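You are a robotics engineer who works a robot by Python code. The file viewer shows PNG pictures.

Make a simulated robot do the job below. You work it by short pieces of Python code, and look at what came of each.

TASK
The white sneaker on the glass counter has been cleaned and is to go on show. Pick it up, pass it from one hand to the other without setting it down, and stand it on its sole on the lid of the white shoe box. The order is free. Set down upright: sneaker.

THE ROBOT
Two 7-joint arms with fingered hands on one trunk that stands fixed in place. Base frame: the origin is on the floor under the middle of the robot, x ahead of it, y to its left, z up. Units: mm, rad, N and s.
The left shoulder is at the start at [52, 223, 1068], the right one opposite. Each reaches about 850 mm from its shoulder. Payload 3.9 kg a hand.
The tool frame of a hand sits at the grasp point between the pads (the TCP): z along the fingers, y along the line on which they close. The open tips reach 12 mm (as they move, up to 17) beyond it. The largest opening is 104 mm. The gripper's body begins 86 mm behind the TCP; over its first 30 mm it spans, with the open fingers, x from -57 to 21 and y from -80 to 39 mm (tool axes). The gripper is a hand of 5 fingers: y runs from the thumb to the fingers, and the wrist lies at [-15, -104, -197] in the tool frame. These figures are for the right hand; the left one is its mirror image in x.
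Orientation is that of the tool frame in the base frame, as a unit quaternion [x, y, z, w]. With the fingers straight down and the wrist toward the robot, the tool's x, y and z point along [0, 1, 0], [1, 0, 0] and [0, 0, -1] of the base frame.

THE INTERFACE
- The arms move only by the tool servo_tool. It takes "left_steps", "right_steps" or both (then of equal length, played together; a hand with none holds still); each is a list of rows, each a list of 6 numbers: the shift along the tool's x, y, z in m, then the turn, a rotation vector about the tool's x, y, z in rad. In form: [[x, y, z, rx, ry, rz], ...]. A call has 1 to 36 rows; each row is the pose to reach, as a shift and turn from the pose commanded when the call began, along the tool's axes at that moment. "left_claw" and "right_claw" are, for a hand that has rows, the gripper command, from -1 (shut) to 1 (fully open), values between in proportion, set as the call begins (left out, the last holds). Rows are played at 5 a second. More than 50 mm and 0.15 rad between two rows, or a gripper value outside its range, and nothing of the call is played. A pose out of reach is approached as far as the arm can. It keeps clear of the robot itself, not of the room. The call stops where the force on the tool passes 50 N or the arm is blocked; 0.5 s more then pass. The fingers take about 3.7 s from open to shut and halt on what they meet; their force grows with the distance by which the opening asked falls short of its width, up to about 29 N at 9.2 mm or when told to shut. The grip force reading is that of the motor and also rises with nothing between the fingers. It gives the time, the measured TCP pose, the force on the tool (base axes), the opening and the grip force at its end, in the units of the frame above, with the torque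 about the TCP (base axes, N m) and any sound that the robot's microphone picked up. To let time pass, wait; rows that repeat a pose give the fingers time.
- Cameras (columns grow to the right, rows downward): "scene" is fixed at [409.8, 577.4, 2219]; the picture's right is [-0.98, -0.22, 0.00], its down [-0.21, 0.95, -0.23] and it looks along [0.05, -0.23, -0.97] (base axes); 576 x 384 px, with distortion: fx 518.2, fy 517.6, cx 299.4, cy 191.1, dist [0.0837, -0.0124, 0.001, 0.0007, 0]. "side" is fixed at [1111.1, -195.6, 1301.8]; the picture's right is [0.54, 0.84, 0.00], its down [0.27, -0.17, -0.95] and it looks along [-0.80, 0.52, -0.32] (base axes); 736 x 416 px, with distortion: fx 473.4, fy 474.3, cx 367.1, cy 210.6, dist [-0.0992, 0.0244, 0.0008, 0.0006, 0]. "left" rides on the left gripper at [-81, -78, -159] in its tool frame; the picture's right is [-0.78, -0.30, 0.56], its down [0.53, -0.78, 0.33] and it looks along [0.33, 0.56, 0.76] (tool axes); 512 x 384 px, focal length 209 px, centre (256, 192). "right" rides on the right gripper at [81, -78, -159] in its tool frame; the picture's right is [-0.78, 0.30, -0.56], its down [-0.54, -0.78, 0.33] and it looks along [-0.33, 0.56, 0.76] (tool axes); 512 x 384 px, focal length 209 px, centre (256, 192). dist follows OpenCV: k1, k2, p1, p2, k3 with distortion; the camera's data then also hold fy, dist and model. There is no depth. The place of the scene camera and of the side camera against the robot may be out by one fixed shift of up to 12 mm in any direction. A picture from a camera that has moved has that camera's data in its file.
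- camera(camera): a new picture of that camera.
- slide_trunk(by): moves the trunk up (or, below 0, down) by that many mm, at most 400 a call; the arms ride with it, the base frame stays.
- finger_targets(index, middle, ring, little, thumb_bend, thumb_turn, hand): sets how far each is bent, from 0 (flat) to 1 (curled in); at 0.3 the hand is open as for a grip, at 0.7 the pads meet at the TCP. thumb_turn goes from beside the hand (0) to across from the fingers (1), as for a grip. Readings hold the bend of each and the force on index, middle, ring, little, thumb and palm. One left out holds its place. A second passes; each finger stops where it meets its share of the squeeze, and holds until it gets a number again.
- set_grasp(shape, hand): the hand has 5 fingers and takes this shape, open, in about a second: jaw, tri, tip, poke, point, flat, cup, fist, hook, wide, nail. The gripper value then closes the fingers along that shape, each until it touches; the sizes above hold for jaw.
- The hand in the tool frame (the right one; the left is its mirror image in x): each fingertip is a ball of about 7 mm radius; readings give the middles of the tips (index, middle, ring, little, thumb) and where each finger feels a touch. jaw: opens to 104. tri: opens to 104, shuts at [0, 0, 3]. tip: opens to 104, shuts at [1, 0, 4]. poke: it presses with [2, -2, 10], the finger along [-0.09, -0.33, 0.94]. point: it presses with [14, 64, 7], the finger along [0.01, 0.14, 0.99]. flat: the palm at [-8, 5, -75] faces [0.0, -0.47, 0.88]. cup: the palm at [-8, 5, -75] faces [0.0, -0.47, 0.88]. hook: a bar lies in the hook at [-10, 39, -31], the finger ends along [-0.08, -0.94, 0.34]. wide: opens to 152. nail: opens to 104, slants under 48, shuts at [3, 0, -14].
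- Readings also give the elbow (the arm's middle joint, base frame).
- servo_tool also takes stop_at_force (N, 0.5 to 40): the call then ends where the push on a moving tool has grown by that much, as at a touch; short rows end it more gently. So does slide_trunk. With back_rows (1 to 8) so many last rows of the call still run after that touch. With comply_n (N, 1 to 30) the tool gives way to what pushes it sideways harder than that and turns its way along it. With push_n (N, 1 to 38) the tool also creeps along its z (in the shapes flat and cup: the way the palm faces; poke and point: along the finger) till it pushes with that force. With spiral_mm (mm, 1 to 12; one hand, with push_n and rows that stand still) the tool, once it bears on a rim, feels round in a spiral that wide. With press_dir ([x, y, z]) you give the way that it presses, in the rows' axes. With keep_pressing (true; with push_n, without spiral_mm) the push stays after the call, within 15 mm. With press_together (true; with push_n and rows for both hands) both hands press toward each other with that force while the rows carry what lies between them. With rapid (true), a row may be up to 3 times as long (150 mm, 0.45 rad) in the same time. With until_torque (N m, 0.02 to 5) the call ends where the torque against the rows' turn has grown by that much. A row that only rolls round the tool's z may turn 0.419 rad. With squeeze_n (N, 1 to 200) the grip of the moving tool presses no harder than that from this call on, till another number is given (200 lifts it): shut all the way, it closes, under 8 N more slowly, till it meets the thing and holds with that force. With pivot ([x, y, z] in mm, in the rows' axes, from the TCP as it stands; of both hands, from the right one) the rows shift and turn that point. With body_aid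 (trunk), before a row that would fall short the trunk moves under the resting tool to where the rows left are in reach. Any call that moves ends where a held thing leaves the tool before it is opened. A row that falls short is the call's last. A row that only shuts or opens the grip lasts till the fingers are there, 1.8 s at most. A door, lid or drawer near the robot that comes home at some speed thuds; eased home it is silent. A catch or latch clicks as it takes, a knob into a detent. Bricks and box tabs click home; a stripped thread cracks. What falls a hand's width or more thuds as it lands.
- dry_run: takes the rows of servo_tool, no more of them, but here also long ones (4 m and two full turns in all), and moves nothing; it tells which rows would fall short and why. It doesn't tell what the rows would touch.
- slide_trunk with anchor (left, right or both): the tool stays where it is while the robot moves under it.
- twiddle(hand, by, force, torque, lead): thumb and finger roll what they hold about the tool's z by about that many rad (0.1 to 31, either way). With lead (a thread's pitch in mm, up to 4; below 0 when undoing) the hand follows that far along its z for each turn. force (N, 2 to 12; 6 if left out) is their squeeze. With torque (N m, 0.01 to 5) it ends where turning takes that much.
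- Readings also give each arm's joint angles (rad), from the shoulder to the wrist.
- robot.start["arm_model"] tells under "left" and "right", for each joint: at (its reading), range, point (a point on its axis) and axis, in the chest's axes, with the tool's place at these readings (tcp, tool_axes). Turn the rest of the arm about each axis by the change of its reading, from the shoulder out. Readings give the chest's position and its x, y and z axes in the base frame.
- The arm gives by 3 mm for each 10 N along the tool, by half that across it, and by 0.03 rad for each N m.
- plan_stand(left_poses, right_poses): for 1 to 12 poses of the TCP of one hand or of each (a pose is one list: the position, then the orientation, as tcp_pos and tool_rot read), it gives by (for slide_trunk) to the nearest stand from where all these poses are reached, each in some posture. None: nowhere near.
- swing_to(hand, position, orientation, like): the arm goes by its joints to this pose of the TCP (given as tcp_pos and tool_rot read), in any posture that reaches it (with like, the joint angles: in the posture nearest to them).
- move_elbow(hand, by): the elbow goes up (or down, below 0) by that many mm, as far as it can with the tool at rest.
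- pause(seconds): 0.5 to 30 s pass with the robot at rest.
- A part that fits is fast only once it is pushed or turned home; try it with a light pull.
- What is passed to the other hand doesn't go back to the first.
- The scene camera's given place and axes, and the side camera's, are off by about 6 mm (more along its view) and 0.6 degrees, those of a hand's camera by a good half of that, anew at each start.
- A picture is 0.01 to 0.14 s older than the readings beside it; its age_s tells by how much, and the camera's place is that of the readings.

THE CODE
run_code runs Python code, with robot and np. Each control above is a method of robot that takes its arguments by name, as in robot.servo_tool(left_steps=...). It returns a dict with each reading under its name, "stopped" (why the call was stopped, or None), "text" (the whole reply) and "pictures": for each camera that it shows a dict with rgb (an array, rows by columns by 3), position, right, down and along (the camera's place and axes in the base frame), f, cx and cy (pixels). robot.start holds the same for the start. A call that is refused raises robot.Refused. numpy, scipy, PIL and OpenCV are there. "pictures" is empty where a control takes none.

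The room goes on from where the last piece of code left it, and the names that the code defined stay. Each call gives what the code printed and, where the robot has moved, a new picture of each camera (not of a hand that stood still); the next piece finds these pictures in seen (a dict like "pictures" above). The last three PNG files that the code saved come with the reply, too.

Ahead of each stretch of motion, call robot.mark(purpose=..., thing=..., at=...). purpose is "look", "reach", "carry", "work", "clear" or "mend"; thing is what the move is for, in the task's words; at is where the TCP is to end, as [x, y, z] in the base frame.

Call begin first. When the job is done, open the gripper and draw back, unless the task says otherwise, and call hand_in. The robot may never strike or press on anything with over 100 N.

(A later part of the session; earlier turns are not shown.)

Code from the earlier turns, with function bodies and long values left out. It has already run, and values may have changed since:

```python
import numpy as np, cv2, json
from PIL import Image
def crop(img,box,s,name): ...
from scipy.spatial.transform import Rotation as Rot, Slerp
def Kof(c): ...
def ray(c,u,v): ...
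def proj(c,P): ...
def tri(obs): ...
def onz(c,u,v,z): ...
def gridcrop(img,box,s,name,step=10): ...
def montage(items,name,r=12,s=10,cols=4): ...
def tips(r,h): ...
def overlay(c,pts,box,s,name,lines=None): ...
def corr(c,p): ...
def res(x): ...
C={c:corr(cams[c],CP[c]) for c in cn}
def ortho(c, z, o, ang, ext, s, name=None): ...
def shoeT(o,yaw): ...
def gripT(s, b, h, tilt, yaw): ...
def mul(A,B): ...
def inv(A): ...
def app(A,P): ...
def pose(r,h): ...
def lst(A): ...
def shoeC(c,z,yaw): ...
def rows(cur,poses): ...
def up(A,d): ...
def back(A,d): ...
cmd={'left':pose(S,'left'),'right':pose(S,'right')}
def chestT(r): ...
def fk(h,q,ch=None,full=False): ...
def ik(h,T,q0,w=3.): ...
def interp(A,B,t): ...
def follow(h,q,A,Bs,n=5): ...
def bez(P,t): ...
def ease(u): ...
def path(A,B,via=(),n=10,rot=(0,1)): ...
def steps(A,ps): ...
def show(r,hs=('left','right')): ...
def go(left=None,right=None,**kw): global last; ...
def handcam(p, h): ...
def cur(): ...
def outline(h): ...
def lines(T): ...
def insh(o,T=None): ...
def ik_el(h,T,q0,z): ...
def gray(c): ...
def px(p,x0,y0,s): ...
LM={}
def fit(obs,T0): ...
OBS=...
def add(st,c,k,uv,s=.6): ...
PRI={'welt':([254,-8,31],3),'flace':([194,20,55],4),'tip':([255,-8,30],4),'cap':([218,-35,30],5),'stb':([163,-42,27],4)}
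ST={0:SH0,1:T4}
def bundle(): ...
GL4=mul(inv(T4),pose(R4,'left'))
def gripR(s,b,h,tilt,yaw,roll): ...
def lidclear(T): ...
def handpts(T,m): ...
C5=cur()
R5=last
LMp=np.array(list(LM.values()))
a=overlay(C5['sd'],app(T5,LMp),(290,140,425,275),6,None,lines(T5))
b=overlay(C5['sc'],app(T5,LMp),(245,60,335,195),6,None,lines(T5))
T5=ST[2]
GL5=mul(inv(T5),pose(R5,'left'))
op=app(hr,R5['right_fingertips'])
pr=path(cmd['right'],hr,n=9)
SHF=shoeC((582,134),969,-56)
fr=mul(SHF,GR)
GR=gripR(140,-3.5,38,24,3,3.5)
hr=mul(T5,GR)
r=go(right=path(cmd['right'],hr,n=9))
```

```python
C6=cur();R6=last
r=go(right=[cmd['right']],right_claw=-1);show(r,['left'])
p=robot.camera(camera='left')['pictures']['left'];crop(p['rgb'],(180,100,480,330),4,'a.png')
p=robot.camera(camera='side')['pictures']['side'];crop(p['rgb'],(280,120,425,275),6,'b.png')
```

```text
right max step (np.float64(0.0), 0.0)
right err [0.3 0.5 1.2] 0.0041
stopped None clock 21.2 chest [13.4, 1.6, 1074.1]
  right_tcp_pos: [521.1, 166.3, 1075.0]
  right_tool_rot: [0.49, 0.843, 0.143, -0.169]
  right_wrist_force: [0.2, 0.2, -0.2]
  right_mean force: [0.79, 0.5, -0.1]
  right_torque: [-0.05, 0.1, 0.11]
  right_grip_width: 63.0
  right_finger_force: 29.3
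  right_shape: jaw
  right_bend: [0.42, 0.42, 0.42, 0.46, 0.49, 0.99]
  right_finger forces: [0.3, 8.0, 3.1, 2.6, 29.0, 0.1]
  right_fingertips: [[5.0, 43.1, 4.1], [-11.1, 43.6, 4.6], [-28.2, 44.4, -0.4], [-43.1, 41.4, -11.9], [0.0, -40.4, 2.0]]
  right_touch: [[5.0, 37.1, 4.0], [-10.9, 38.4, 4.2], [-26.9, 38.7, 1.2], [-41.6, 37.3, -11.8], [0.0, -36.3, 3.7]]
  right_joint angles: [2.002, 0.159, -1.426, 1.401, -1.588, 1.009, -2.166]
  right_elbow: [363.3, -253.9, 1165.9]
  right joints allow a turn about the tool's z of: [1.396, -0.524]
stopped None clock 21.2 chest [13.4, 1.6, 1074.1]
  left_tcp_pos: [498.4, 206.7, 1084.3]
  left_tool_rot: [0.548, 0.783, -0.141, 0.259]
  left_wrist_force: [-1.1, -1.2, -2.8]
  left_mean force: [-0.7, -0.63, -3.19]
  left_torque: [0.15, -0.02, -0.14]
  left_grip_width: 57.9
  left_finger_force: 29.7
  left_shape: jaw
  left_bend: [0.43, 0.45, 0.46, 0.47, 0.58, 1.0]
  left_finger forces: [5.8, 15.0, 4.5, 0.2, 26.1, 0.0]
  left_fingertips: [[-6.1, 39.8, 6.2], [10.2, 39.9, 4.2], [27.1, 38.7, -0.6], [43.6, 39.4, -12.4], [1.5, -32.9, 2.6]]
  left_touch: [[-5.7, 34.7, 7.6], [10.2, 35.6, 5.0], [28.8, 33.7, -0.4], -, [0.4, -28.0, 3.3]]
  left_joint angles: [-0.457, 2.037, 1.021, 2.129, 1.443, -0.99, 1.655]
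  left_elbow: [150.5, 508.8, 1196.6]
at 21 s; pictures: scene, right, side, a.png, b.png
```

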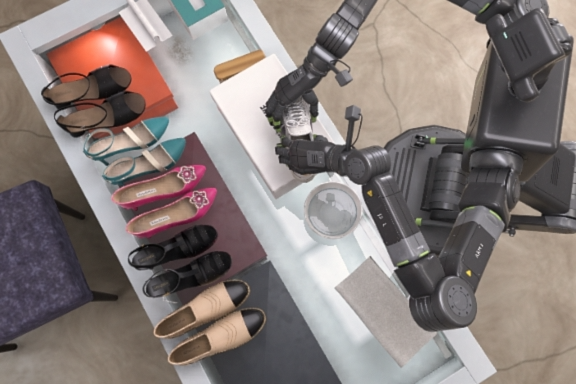

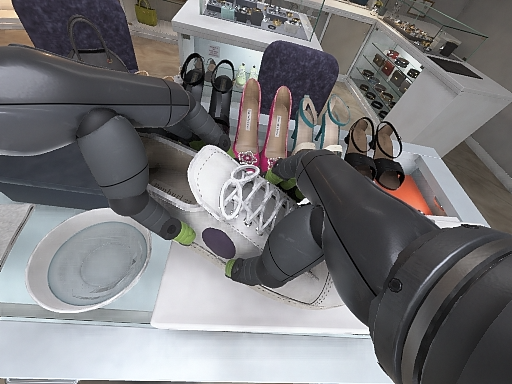

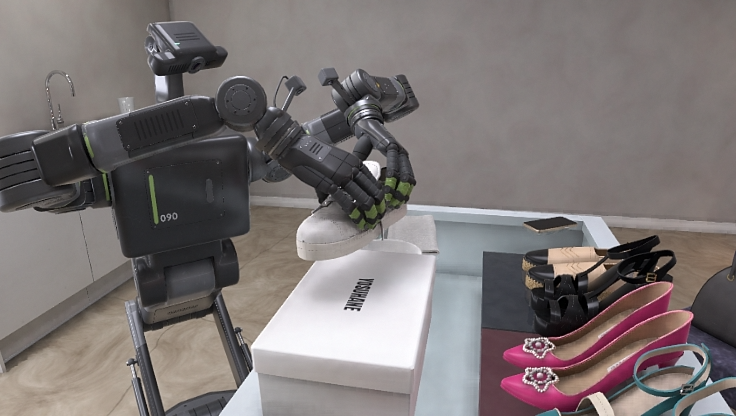

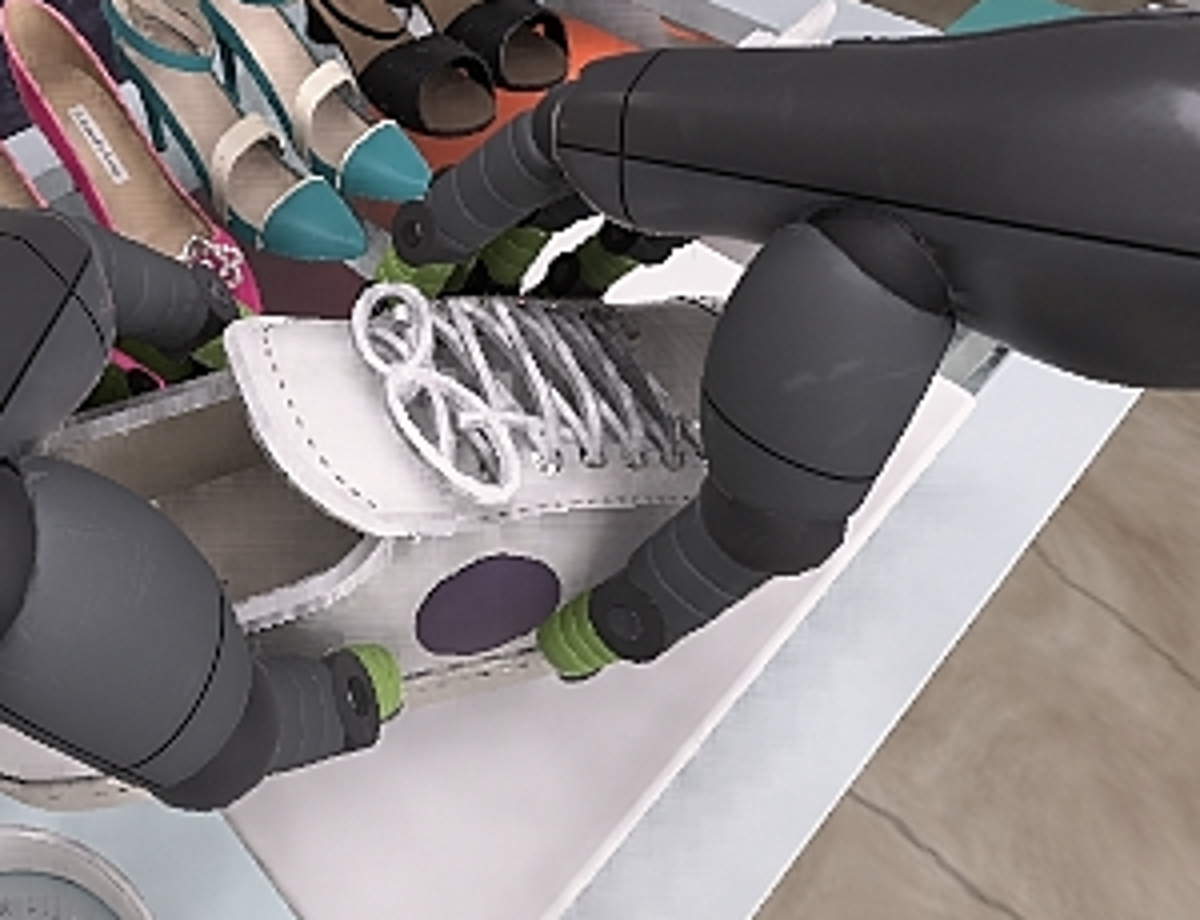

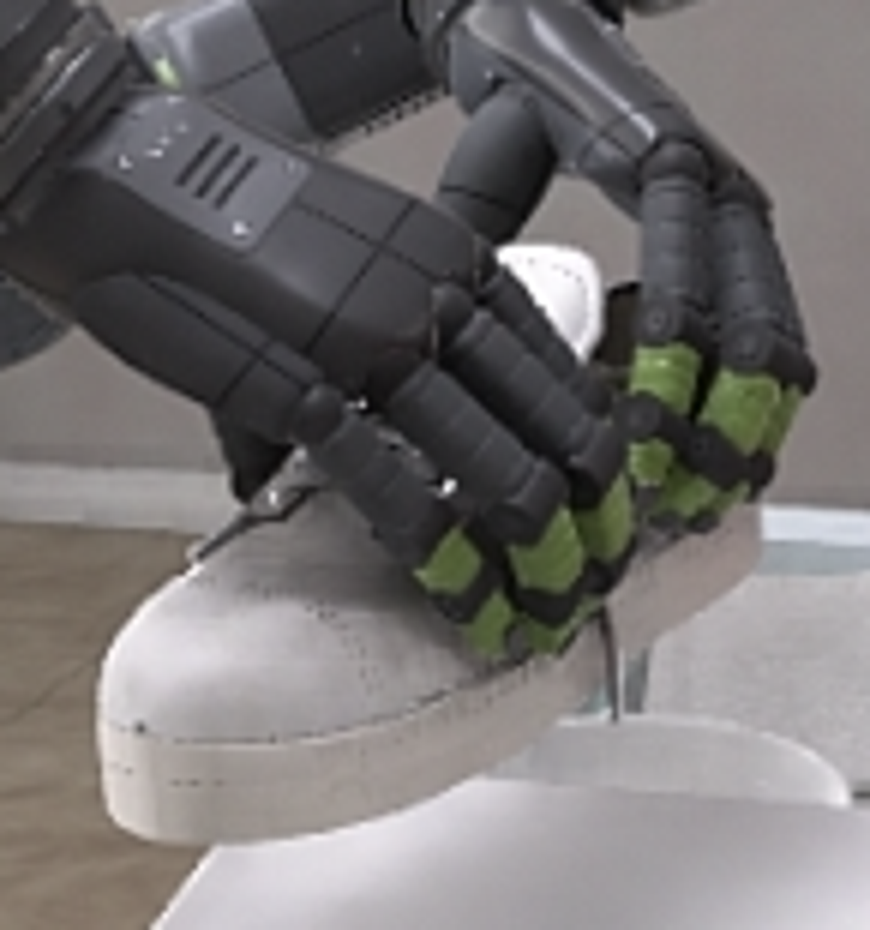

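```python
C7=cur();R7=last
lend=(np.array([425.,350.,1215.]),cmd['left'][1])
robot.mark(purpose='clear',thing='white sneaker',at=[float(x) for x in lend[0]])
r=go(left=[cmd['left']],left_claw=0.85);show(r,['right'])
if not r['stopped'] and r['right_finger_force']>20 and r['right_grip_width']>55 and r['left_grip_width']>85 and max(r['left_finger forces'])<0.6:
    r=go(left=path(cmd['left'],lend,[back(cmd['left'],120)[0]],n=11));show(r,['right'])
```

```text
left max step (np.float64(0.0), 0.0)
left err [-1.1 -0.5  0.6] 0.0065
stopped None clock 22.9 chest [13.5, 1.6, 1074.1]
  left_tcp_pos: [498.0, 206.4, 1083.8]
  left_tool_rot: [0.546, 0.784, -0.14, 0.26]
  left_wrist_force: [0.1, 0.8, -0.2]
  left_mean force: [0.58, 0.0, -0.66]
  left_torque: [-0.02, 0.01, 0.02]
  left_grip_width: 95.2
  left_finger_force: 0.1
  left_shape: jaw
  left_bend: [0.33, 0.33, 0.33, 0.33, 0.35, 0.97]
  left_finger forces: [0.0, 0.0, 0.0, 0.1, 0.1, 0.0]
  left_fingertips: [[-6.5, 53.8, 3.1], [10.8, 55.1, 4.4], [27.4, 54.9, -0.2], [43.0, 54.6, -18.1], [0.0, -56.4, 2.5]]
  left_joint angles: [-0.457, 2.037, 1.019, 2.133, 1.44, -0.991, 1.667]
  left_elbow: [150.5, 508.8, 1196.6]
  left joints allow a turn about the tool's z of: [4.014, -2.094]
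stopped None clock 22.9 chest [13.5, 1.6, 1074.1]
  right_tcp_pos: [520.8, 167.0, 1072.8]
  right_tool_rot: [0.491, 0.843, 0.145, -0.168]
  right_wrist_force: [-0.8, 0.2, 0.2]
  right_mean force: [-0.16, -0.15, -0.11]
  right_torque: [-0.04, -0.02, -0.02]
  right_grip_width: 58.7
  right_finger_force: 28.7
  right_shape: jaw
  right_bend: [0.44, 0.43, 0.43, 0.46, 0.52, 0.99]
  right_finger forces: [11.6, 10.1, 3.3, 2.1, 30.3, 0.0]
  right_fingertips: [[5.7, 40.2, 3.3], [-11.0, 42.0, 4.9], [-28.6, 43.4, -0.6], [-43.2, 40.2, -12.0], [0.4, -42.3, 3.1]]
  right_touch: [[5.9, 35.5, 4.3], [-11.2, 37.9, 4.1], [-28.1, 38.5, 1.1], [-41.8, 35.6, -10.2], [-0.1, -37.5, 2.6]]
  right_joint angles: [2.002, 0.159, -1.429, 1.405, -1.595, 1.007, -2.157]
  right_elbow: [363.3, -253.9, 1165.9]
left max step (np.float64(28.8), 0.0)
left err [ 0.3  1.2 -0.3] 0.0065
stopped None clock 25.7 chest [13.3, 2.7, 1073.0]
  left_tcp_pos: [425.3, 351.2, 1214.7]
  left_tool_rot: [0.546, 0.784, -0.14, 0.26]
  left_wrist_force: [0.5, -0.1, 0.2]
  left_torque: [0.0, -0.02, 0.01]
  left_grip_width: 94.2
  left_finger_force: 0.0
  left_shape: jaw
  left_bend: [0.33, 0.33, 0.33, 0.33, 0.35, 0.98]
  left_finger forces: [0.0, 0.1, 0.1, 0.1, 0.1, 0.0]
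  left_fingertips: [[-6.7, 54.5, 3.8], [10.8, 55.1, 4.4], [27.4, 54.9, -0.2], [43.0, 54.6, -18.1], [0.7, -56.2, 0.9]]
  left_joint angles: [-0.127, 1.805, 1.148, 1.819, 1.819, -1.443, 1.094]
  left_elbow: [85.5, 537.7, 1155.1]
  left joints allow a turn about the tool's z of: [2.443, -1.92]
stopped None clock 25.7 chest [13.3, 2.7, 1073.0]
  right_tcp_pos: [520.8, 166.9, 1072.7]
  right_tool_rot: [0.491, 0.843, 0.145, -0.168]
  right_wrist_force: [-0.3, 1.2, 0.0]
  right_torque: [-0.06, 0.03, 0.01]
  right_grip_width: 58.7
  right_finger_force: 29.2
  right_shape: jaw
  right_bend: [0.44, 0.43, 0.43, 0.46, 0.52, 0.99]
  right_finger forces: [14.0, 10.1, 3.3, 2.1, 30.1, 0.1]
  right_fingertips: [[5.7, 40.2, 3.3], [-11.0, 42.0, 4.9], [-28.6, 43.4, -0.6], [-43.2, 40.2, -12.0], [0.4, -42.3, 3.1]]
  right_touch: [[5.4, 36.0, 4.6], [-11.3, 38.2, 3.6], [-27.8, 38.0, 0.5], [-42.4, 36.2, -10.5], [0.3, -37.2, 1.7]]
  right_joint angles: [2.009, 0.159, -1.426, 1.403, -1.592, 1.011, -2.159]
  right_elbow: [365.6, -252.4, 1161.1]
at 26 s; pictures: scene, right, left, side
```

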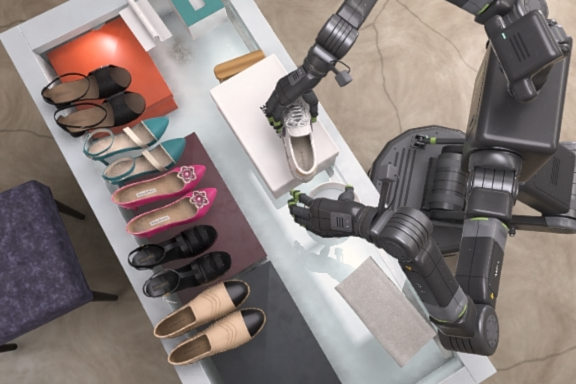

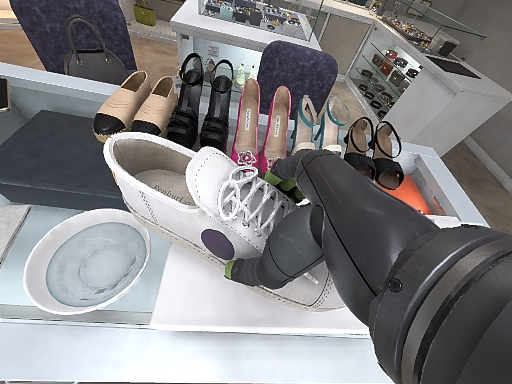

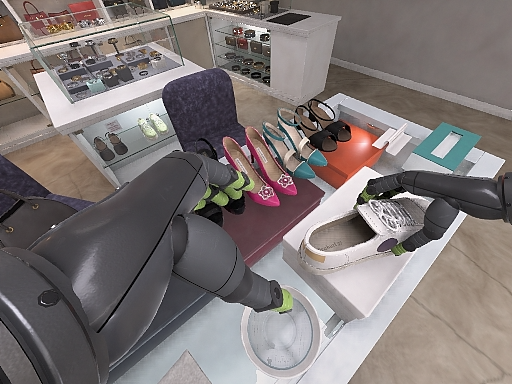

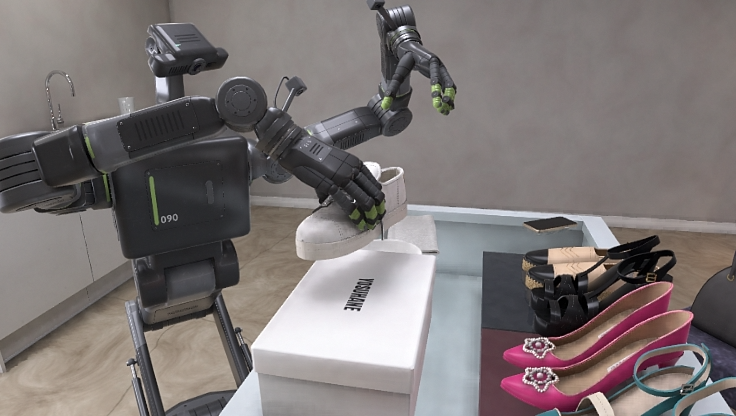

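```python
C8=cur();R8=last
T8=up(T5,[0,0,-2])
LMp=np.array(list(LM.values()))
overlay(C8['rc'],None,(95,120,345,320),5,'a.png')
overlay(C8['lc'],app(T8,LMp),(290,170,450,290),7,'b.png',lines(T8))
a=overlay(C8['sd'],app(T8,LMp),(290,140,425,275),6,None,lines(T8));b=overlay(C8['sc'],app(T8,LMp),(245,60,335,195),6,None,lines(T8))
Image.fromarray(np.hstack([a,b])).save('c.png')
for k in LM: print(k,((proj(C8['rc'],app(T8,LM[k]))[0]-[95,120]+.5)*5).round(),((proj(C8['lc'],app(T8,LM[k]))[0]-[290,170]+.5)*7).round())
```

```text
patch [633. 617.] [696. 518.]
e1 [1000.  685.] [885. 368.]
e2 [945. 643.] [862. 372.]
e3 [891. 596.] [836. 372.]
e4 [836. 549.] [807. 373.]
mark [1062.  514.] [781. 242.]
stc [998. 749.] [924. 402.]
stb [857. 825.] [839. 523.]
cap [1113.  916.] [973. 441.]
knot [692. 293.] [649. 305.]
f1 [1051.  459.] [734. 214.]
tfar [631. 165.] [494. 262.]
lace1 [998. 519.] [789. 278.]
welt [1347.  804.] [985. 262.]
flace [1100.  497.] [757. 210.]
tip [1340.  839.] [1007.  286.]
at 26 s; pictures: a.png, b.png, c.png
```

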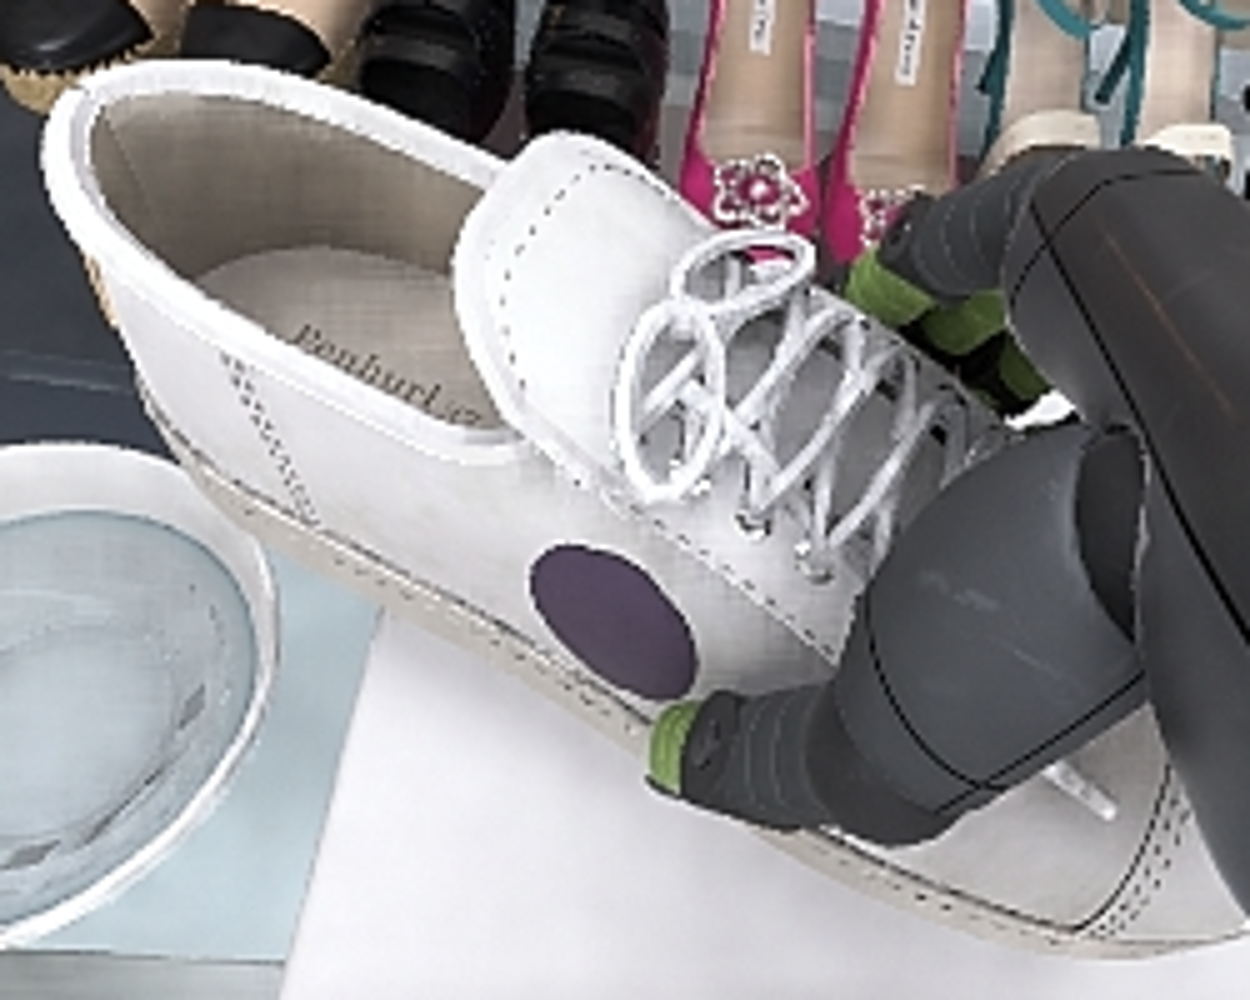

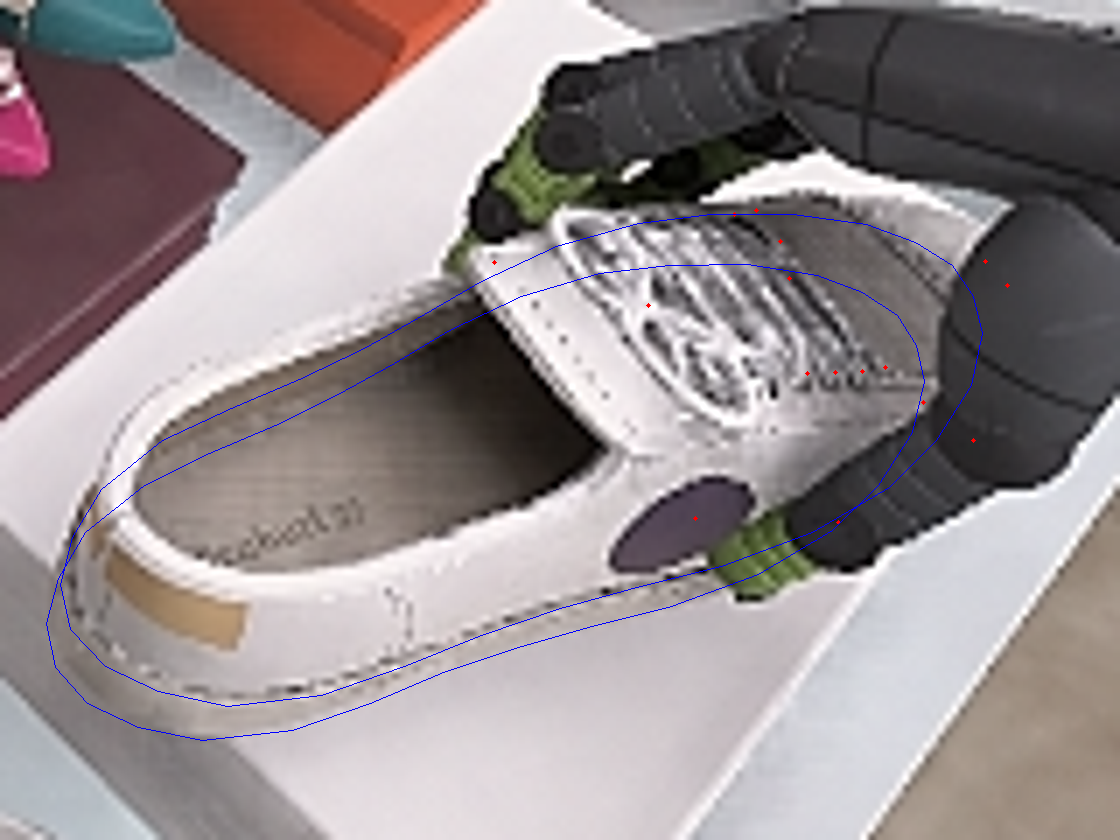

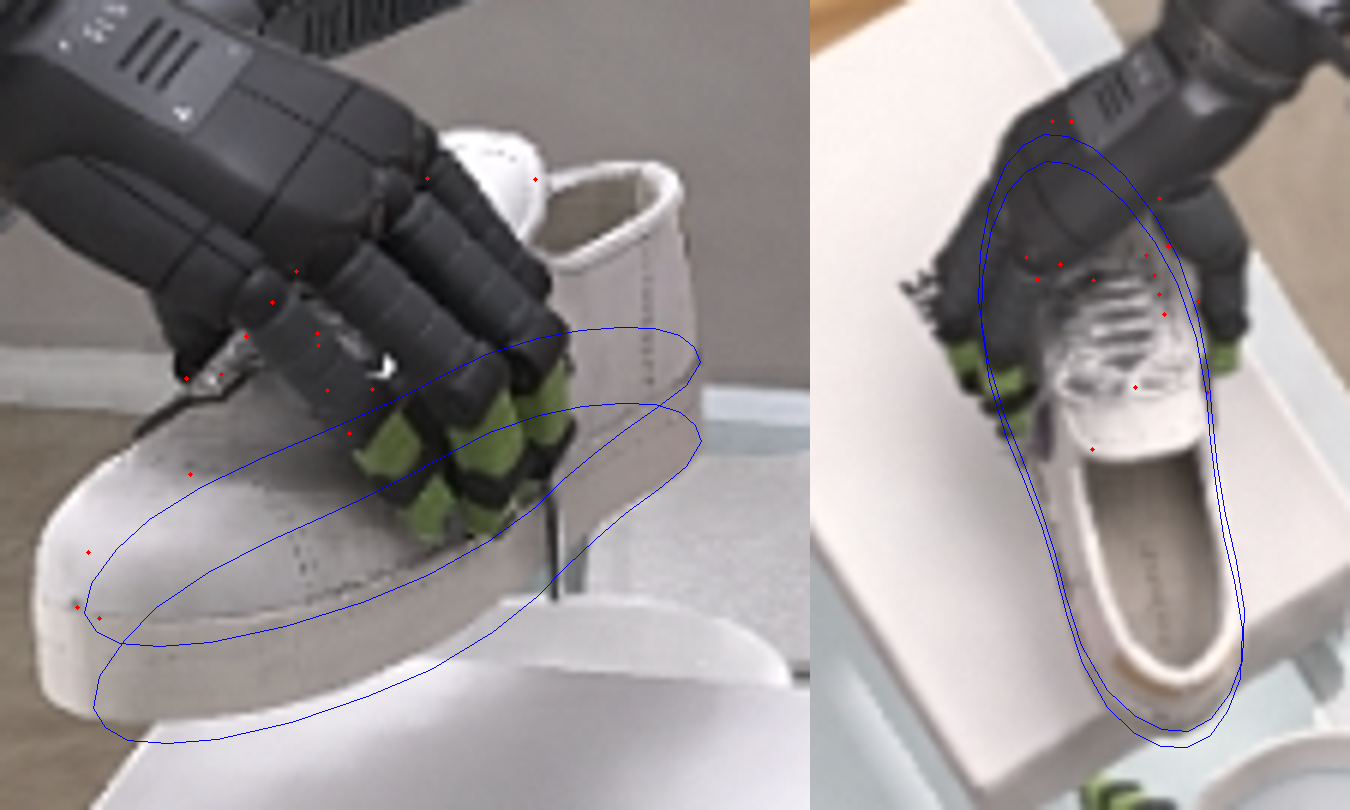

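```python
for k,p in {'patch':(614,622),'e4':(817,563),'knot':(688,305),'tfar':(605,167),'cap':(1082,932),'stb':(830,828)}.items(): add(3,C8['rc'],k,px(p,95,120,5),1.)
for k,p in {'patch':(682,524),'knot':(645,312),'tfar':(503,262),'stc':(925,404)}.items(): add(3,C8['lc'],k,px(p,290,170,7),1.)
add(3,C8['sd'],'welt',px((76,604),290,140,6),.5)
LM['heel']=np.array([3,0,78.]);PRI['heel']=([3,0,78],4)
add(0,C['sc'],'heel',(306.5,335.5),1);add(0,C['sd'],'heel',(491.5,218.3),.8)
add(3,C8['sc'],'heel',px((1183-810,675),245,60,6),1);add(3,C8['lc'],'heel',px((160,550),290,170,7),1.5);add(3,C8['rc'],'heel',px((62,112),95,120,5),2);add(3,C8['sd'],'heel',px((645,168),290,140,6),1)
ST[3]=T8;bundle();T8=ST[3];print(LM['heel'])
GR8=mul(inv(T8),pose(R8,'right'));print(app(inv(T8),tips(R8,'right')).round(1))
for yf in(-50,-52,-54,-56):
    SHF=shoeC((584,134),969.3,yf);fr=mul(SHF,GR8)
    print(yf,fr[0].round(),robot.dry_run(right_steps=rows(cmd['right'],[up(fr,[0,0,15]),up(fr,[0,0,-8]),up(fr,[0,-15,90]),up(fr,[-70,-100,170])]))['text'].split('\n')[0])
    follow('right',R8['right_joint angles'],cmd['right'],[fr,up(fr,[0,-15,90])],3)
```

```text
rms 0.79
1 [386.7 636.3 933.4] [-56.2   8.2  -2.3]
2 [ 461.9  294.6 1040.9] [-63.9   1.9   0.9]
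3 [ 467.2  297.3 1037. ] [-66.4   1.1   2.7]
[ 3.21060428 -3.05647584 75.33447306]
[[130.2  38.3  39.1]
 [144.5  41.6  30.8]
 [162.6  44.7  28.6]
 [180.8  43.   32.9]
 [142.3 -43.4  34.6]]
-50 [ 592.  122. 1008.] every row is in reach
   right [ 592.  122. 1008.] [ 1.8   0.09 -1.31  0.97 -1.35  1.12 -2.95] 0.0 elbow [ 379. -234. 1100.]
   right [ 592.  107. 1098.] [ 1.85  0.01 -0.98  0.83 -1.55  1.38 -2.95] 2.0 elbow [ 376. -209. 1123.]
-52 [ 592.  122. 1008.] every row is in reach
   right [ 592.  122. 1008.] [ 1.8   0.11 -1.32  1.   -1.37  1.09 -2.89] 0.0 elbow [ 379. -239. 1101.]
   right [ 592.  107. 1098.] [ 1.95  0.07 -1.26  0.85 -1.29  1.25 -2.93] 0.0 elbow [ 370. -226. 1151.]
-54 [ 591.  122. 1008.] every row is in reach
   right [ 591.  122. 1008.] [ 1.81  0.12 -1.34  1.04 -1.39  1.07 -2.83] 0.0 elbow [ 379. -243. 1103.]
   right [ 591.  107. 1098.] [ 1.96  0.08 -1.27  0.89 -1.31  1.23 -2.87] 0.0 elbow [ 370. -232. 1152.]
-56 [ 591.  122. 1008.] every row is in reach
   right [ 591.  122. 1008.] [ 1.82  0.14 -1.36  1.07 -1.41  1.05 -2.76] 0.0 elbow [ 378. -248. 1105.]
   right [ 591.  107. 1098.] [ 1.96  0.1  -1.29  0.93 -1.33  1.21 -2.81] 0.0 elbow [ 370. -237. 1153.]
at 26 s; pictures: scene, side
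```

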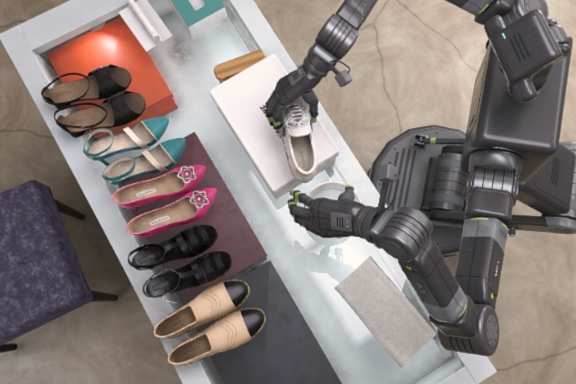

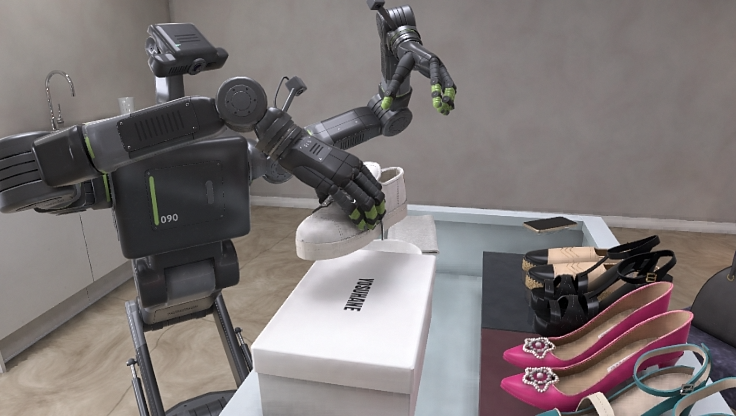

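```python
o,d=ray(C8['sd'],382.1,239.6);o2=app(inv(T8),o);d2=T8[1].inv().apply(d)
print('lace tip',[(o2+d2*(b-o2[1])/d2[1]).round() for b in(41,44,47)])
SHF=shoeC((585,134),969.3,-53);fr=mul(SHF,GR8)
above=up(fr,SHF[1].apply([0,4,14]))
robot.mark(purpose='carry',thing='white sneaker',at=[float(x) for x in fr[0]])
r=go(right=path(cmd['right'],above,[above[0]+[-5,5,48]],n=11,rot=(0,.9)))
```

```text
lace tip [array([129.,  41.,  -7.]), array([134.,  44.,  -4.]), array([139.,  47.,  -2.])]
right max step (np.float64(14.9), 0.036)
right err [0.2 0.1 1.4] 0.0073
stopped None clock 28.9 chest [13.6, 2.6, 1073.0]
  right_tcp_pos: [596.0, 124.4, 1023.2]
  right_tool_rot: [0.394, 0.895, 0.096, -0.188]
  right_wrist_force: [-0.2, 0.9, 0.7]
  right_torque: [-0.02, -0.03, -0.02]
  right_grip_width: 58.4
  right_finger_force: 28.9
  right_shape: jaw
  right_bend: [0.44, 0.43, 0.43, 0.47, 0.52, 0.99]
  right_finger forces: [15.2, 10.1, 3.2, 2.2, 30.0, 0.1]
  right_fingertips: [[5.7, 40.2, 3.3], [-11.0, 42.0, 4.9], [-28.6, 43.4, -0.6], [-43.2, 40.2, -12.0], [0.4, -42.3, 3.1]]
  right_touch: [[5.6, 35.9, 4.3], [-11.0, 38.4, 3.8], [-27.7, 37.7, 1.3], [-42.2, 36.5, -9.6], [0.3, -37.6, 2.7]]
  right_joint angles: [1.836, 0.096, -1.319, 0.976, -1.36, 1.115, -2.875]
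  right_elbow: [374.3, -235.3, 1112.0]
  right joints allow a turn about the tool's z of: [1.222, 0.0]
at 29 s; pictures: scene, right, side
```

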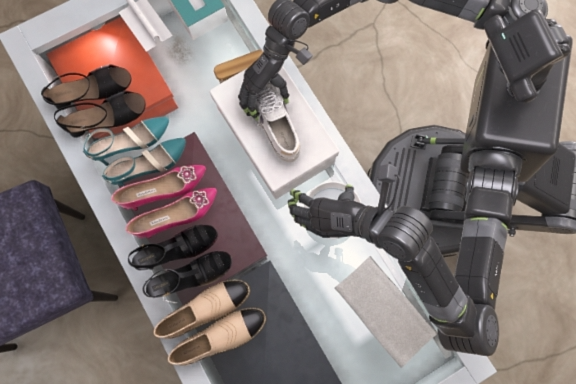

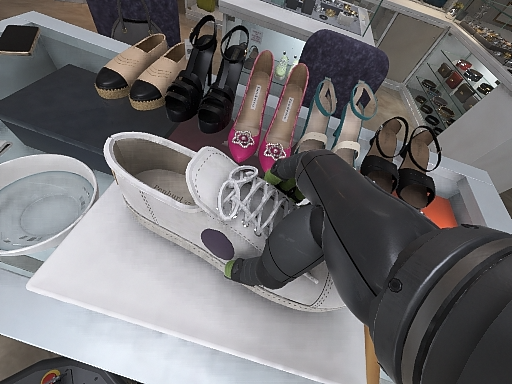

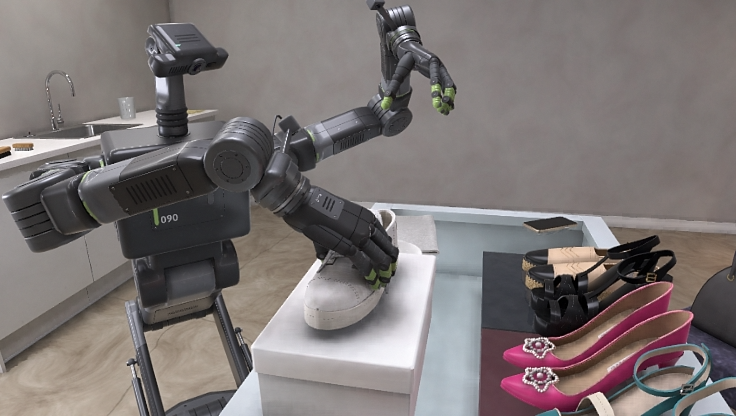

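```python
C9=cur();R9=last
ps=[up(cmd['right'],SHF[1].apply([0,-4*min(1,d/13),-d])) for d in (3,6.5,9.5,12,14,15.5,17,18.5,20)]
r=go(right=ps,stop_at_force=4)
p=robot.camera(camera='side')['pictures']['side'];crop(p['rgb'],(280,200,430,360),6,'b.png')
p=robot.camera(camera='left')['pictures']['left'];crop(p['rgb'],(280,150,450,320),6,'a.png')
```

```text
right max step (np.float64(3.7), 0.0)
right err [-1.1 -0.7  7.5] 0.0043
stopped stopped in row 9 (right hand): the force on the tool changed by as much as was asked; the commanded pose now lies on the row's line, as far along as the tool got clock 31.2 chest [12.9, 2.5, 1073.0]
  right_tcp_pos: [591.5, 121.2, 1009.3]
  right_tool_rot: [0.393, 0.895, 0.101, -0.186]
  right_wrist_force: [-1.1, -0.3, 1.5]
  right_torque: [0.0, -0.08, 0.03]
  right_grip_width: 58.4
  right_finger_force: 28.9
  right_shape: jaw
  right_bend: [0.45, 0.43, 0.43, 0.47, 0.52, 0.98]
  right_finger forces: [15.7, 10.1, 3.2, 2.1, 30.4, 0.1]
  right_fingertips: [[7.4, 39.8, 4.3], [-11.0, 42.0, 4.9], [-28.6, 43.4, -0.6], [-43.2, 40.2, -12.0], [1.9, -42.1, 2.8]]
  right_touch: [[6.1, 36.2, 4.5], [-10.4, 37.1, 3.3], [-27.3, 38.1, 0.6], [-42.3, 35.7, -10.1], [1.1, -37.7, 2.9]]
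  right_joint angles: [1.808, 0.124, -1.328, 1.03, -1.379, 1.084, -2.861]
  right_elbow: [379.2, -244.8, 1101.8]
  right joints allow a turn about the tool's z of: [1.396, 0.0]
  stopped in row 9 (right hand): the force on the tool changed by as much as was asked; the commanded pose now lies on the row's line, as far along as the tool got
at 31 s; pictures: scene, right, side, b.png, a.png
```

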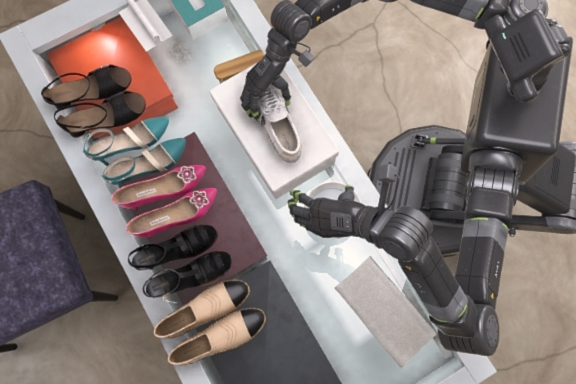

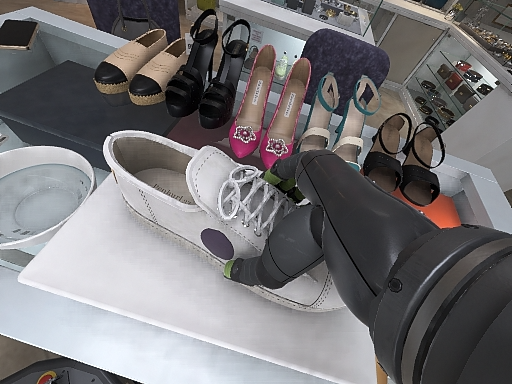

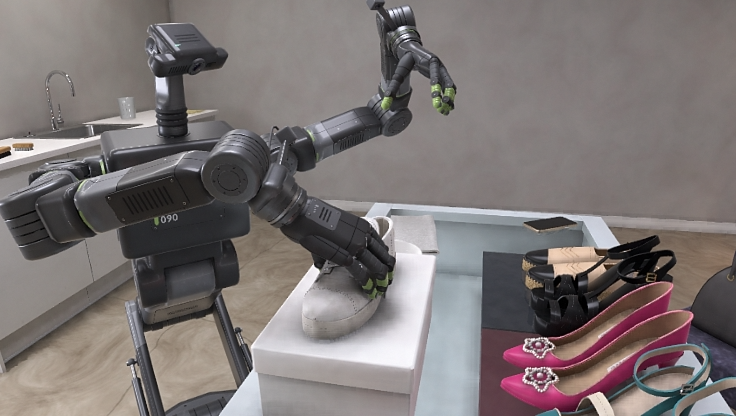

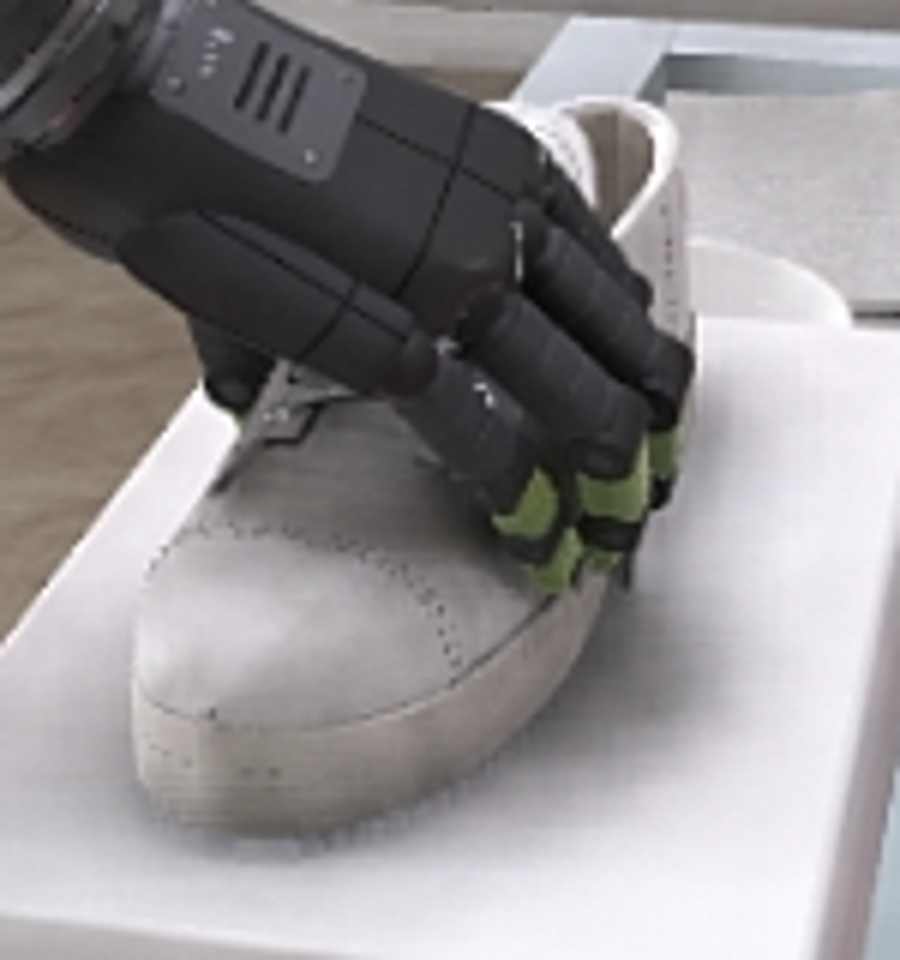

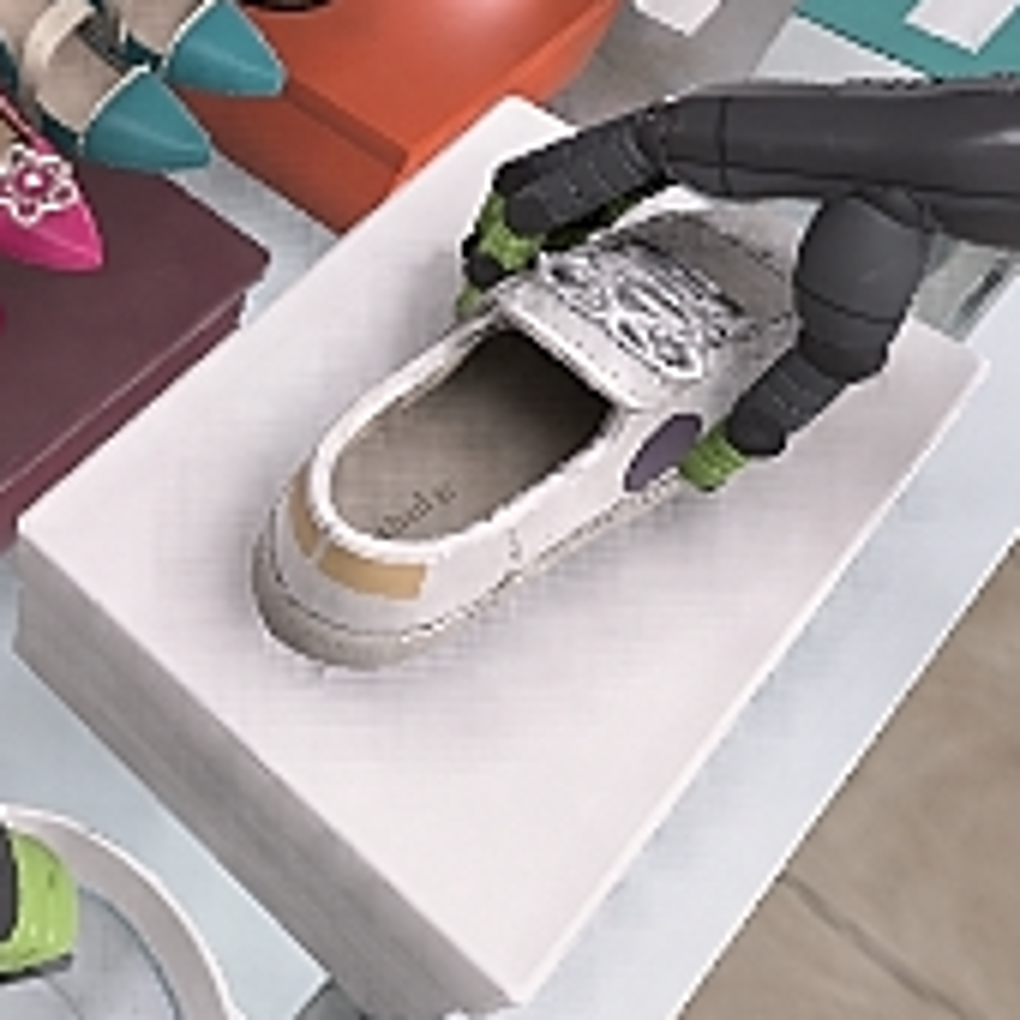

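```python
rend=(np.array([490.,0.,1195.]),Rot.from_euler('z',-15,degrees=True)*cmd['right'][1])
robot.mark(purpose='clear',thing='white sneaker',at=[float(x) for x in rend[0]])
r=go(right=[cmd['right']],right_claw=1)
p=robot.camera(camera='side')['pictures']['side'];crop(p['rgb'],(280,200,430,360),6,'b.png')
p=robot.camera(camera='left')['pictures']['left'];crop(p['rgb'],(280,150,450,320),6,'a.png')
c0=cmd['right'][0]
pout=path(cmd['right'],rend,[c0+SHF[1].apply([5,0,120]),c0+SHF[1].apply([10,0,175])],n=13,rot=(.35,1))
print(robot.dry_run(right_steps=rows(cmd['right'],pout))['text'].split('\n')[0])
for q in pout[:9]: print(app(inv(SHF),app(q,r['right_fingertips']))[[0,2,3,4]].round().tolist())
```

```text
right max step (np.float64(0.0), 0.0)
right err [ 1.   1.  -2.4] 0.0035
stopped None clock 33.8 chest [13.2, 2.5, 1073.0]
  right_tcp_pos: [592.5, 122.2, 1006.9]
  right_tool_rot: [0.394, 0.895, 0.1, -0.185]
  right_wrist_force: [-0.5, -0.7, 0.8]
  right_mean force: [-0.17, 0.11, 0.23]
  right_torque: [0.0, -0.02, -0.01]
  right_grip_width: 97.7
  right_finger_force: 0.0
  right_shape: jaw
  right_bend: [0.3, 0.3, 0.3, 0.3, 0.35, 0.97]
  right_finger forces: [0.1, 0.0, 0.0, 0.1, 0.0, 0.0]
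  right_fingertips: [[6.1, 58.6, 3.2], [-11.0, 59.5, 3.1], [-28.6, 59.2, -0.2], [-43.1, 56.0, -19.3], [0.1, -59.7, 1.7]]
  right_joint angles: [1.806, 0.122, -1.328, 1.026, -1.379, 1.084, -2.859]
  right_elbow: [379.2, -244.8, 1101.8]
  right joints allow a turn about the tool's z of: [1.396, 0.0]
every row is in reach
[[128.0, 55.0, 46.0], [161.0, 59.0, 35.0], [182.0, 57.0, 47.0], [145.0, -62.0, 41.0]]
[[129.0, 55.0, 60.0], [162.0, 59.0, 49.0], [183.0, 57.0, 60.0], [145.0, -62.0, 55.0]]
[[130.0, 55.0, 81.0], [163.0, 59.0, 69.0], [184.0, 57.0, 81.0], [146.0, -62.0, 75.0]]
[[131.0, 54.0, 107.0], [164.0, 58.0, 96.0], [185.0, 56.0, 107.0], [148.0, -63.0, 102.0]]
[[134.0, 50.0, 137.0], [166.0, 54.0, 125.0], [188.0, 53.0, 137.0], [150.0, -67.0, 131.0]]
[[138.0, 41.0, 167.0], [171.0, 44.0, 156.0], [192.0, 42.0, 167.0], [152.0, -77.0, 162.0]]
[[145.0, 21.0, 193.0], [178.0, 23.0, 182.0], [199.0, 20.0, 193.0], [155.0, -97.0, 188.0]]
[[153.0, -6.0, 210.0], [186.0, -5.0, 198.0], [207.0, -9.0, 210.0], [158.0, -124.0, 204.0]]
[[161.0, -34.0, 218.0], [194.0, -35.0, 207.0], [215.0, -39.0, 219.0], [161.0, -152.0, 213.0]]
at 36 s; pictures: scene, right, side, b.png, a.png
```

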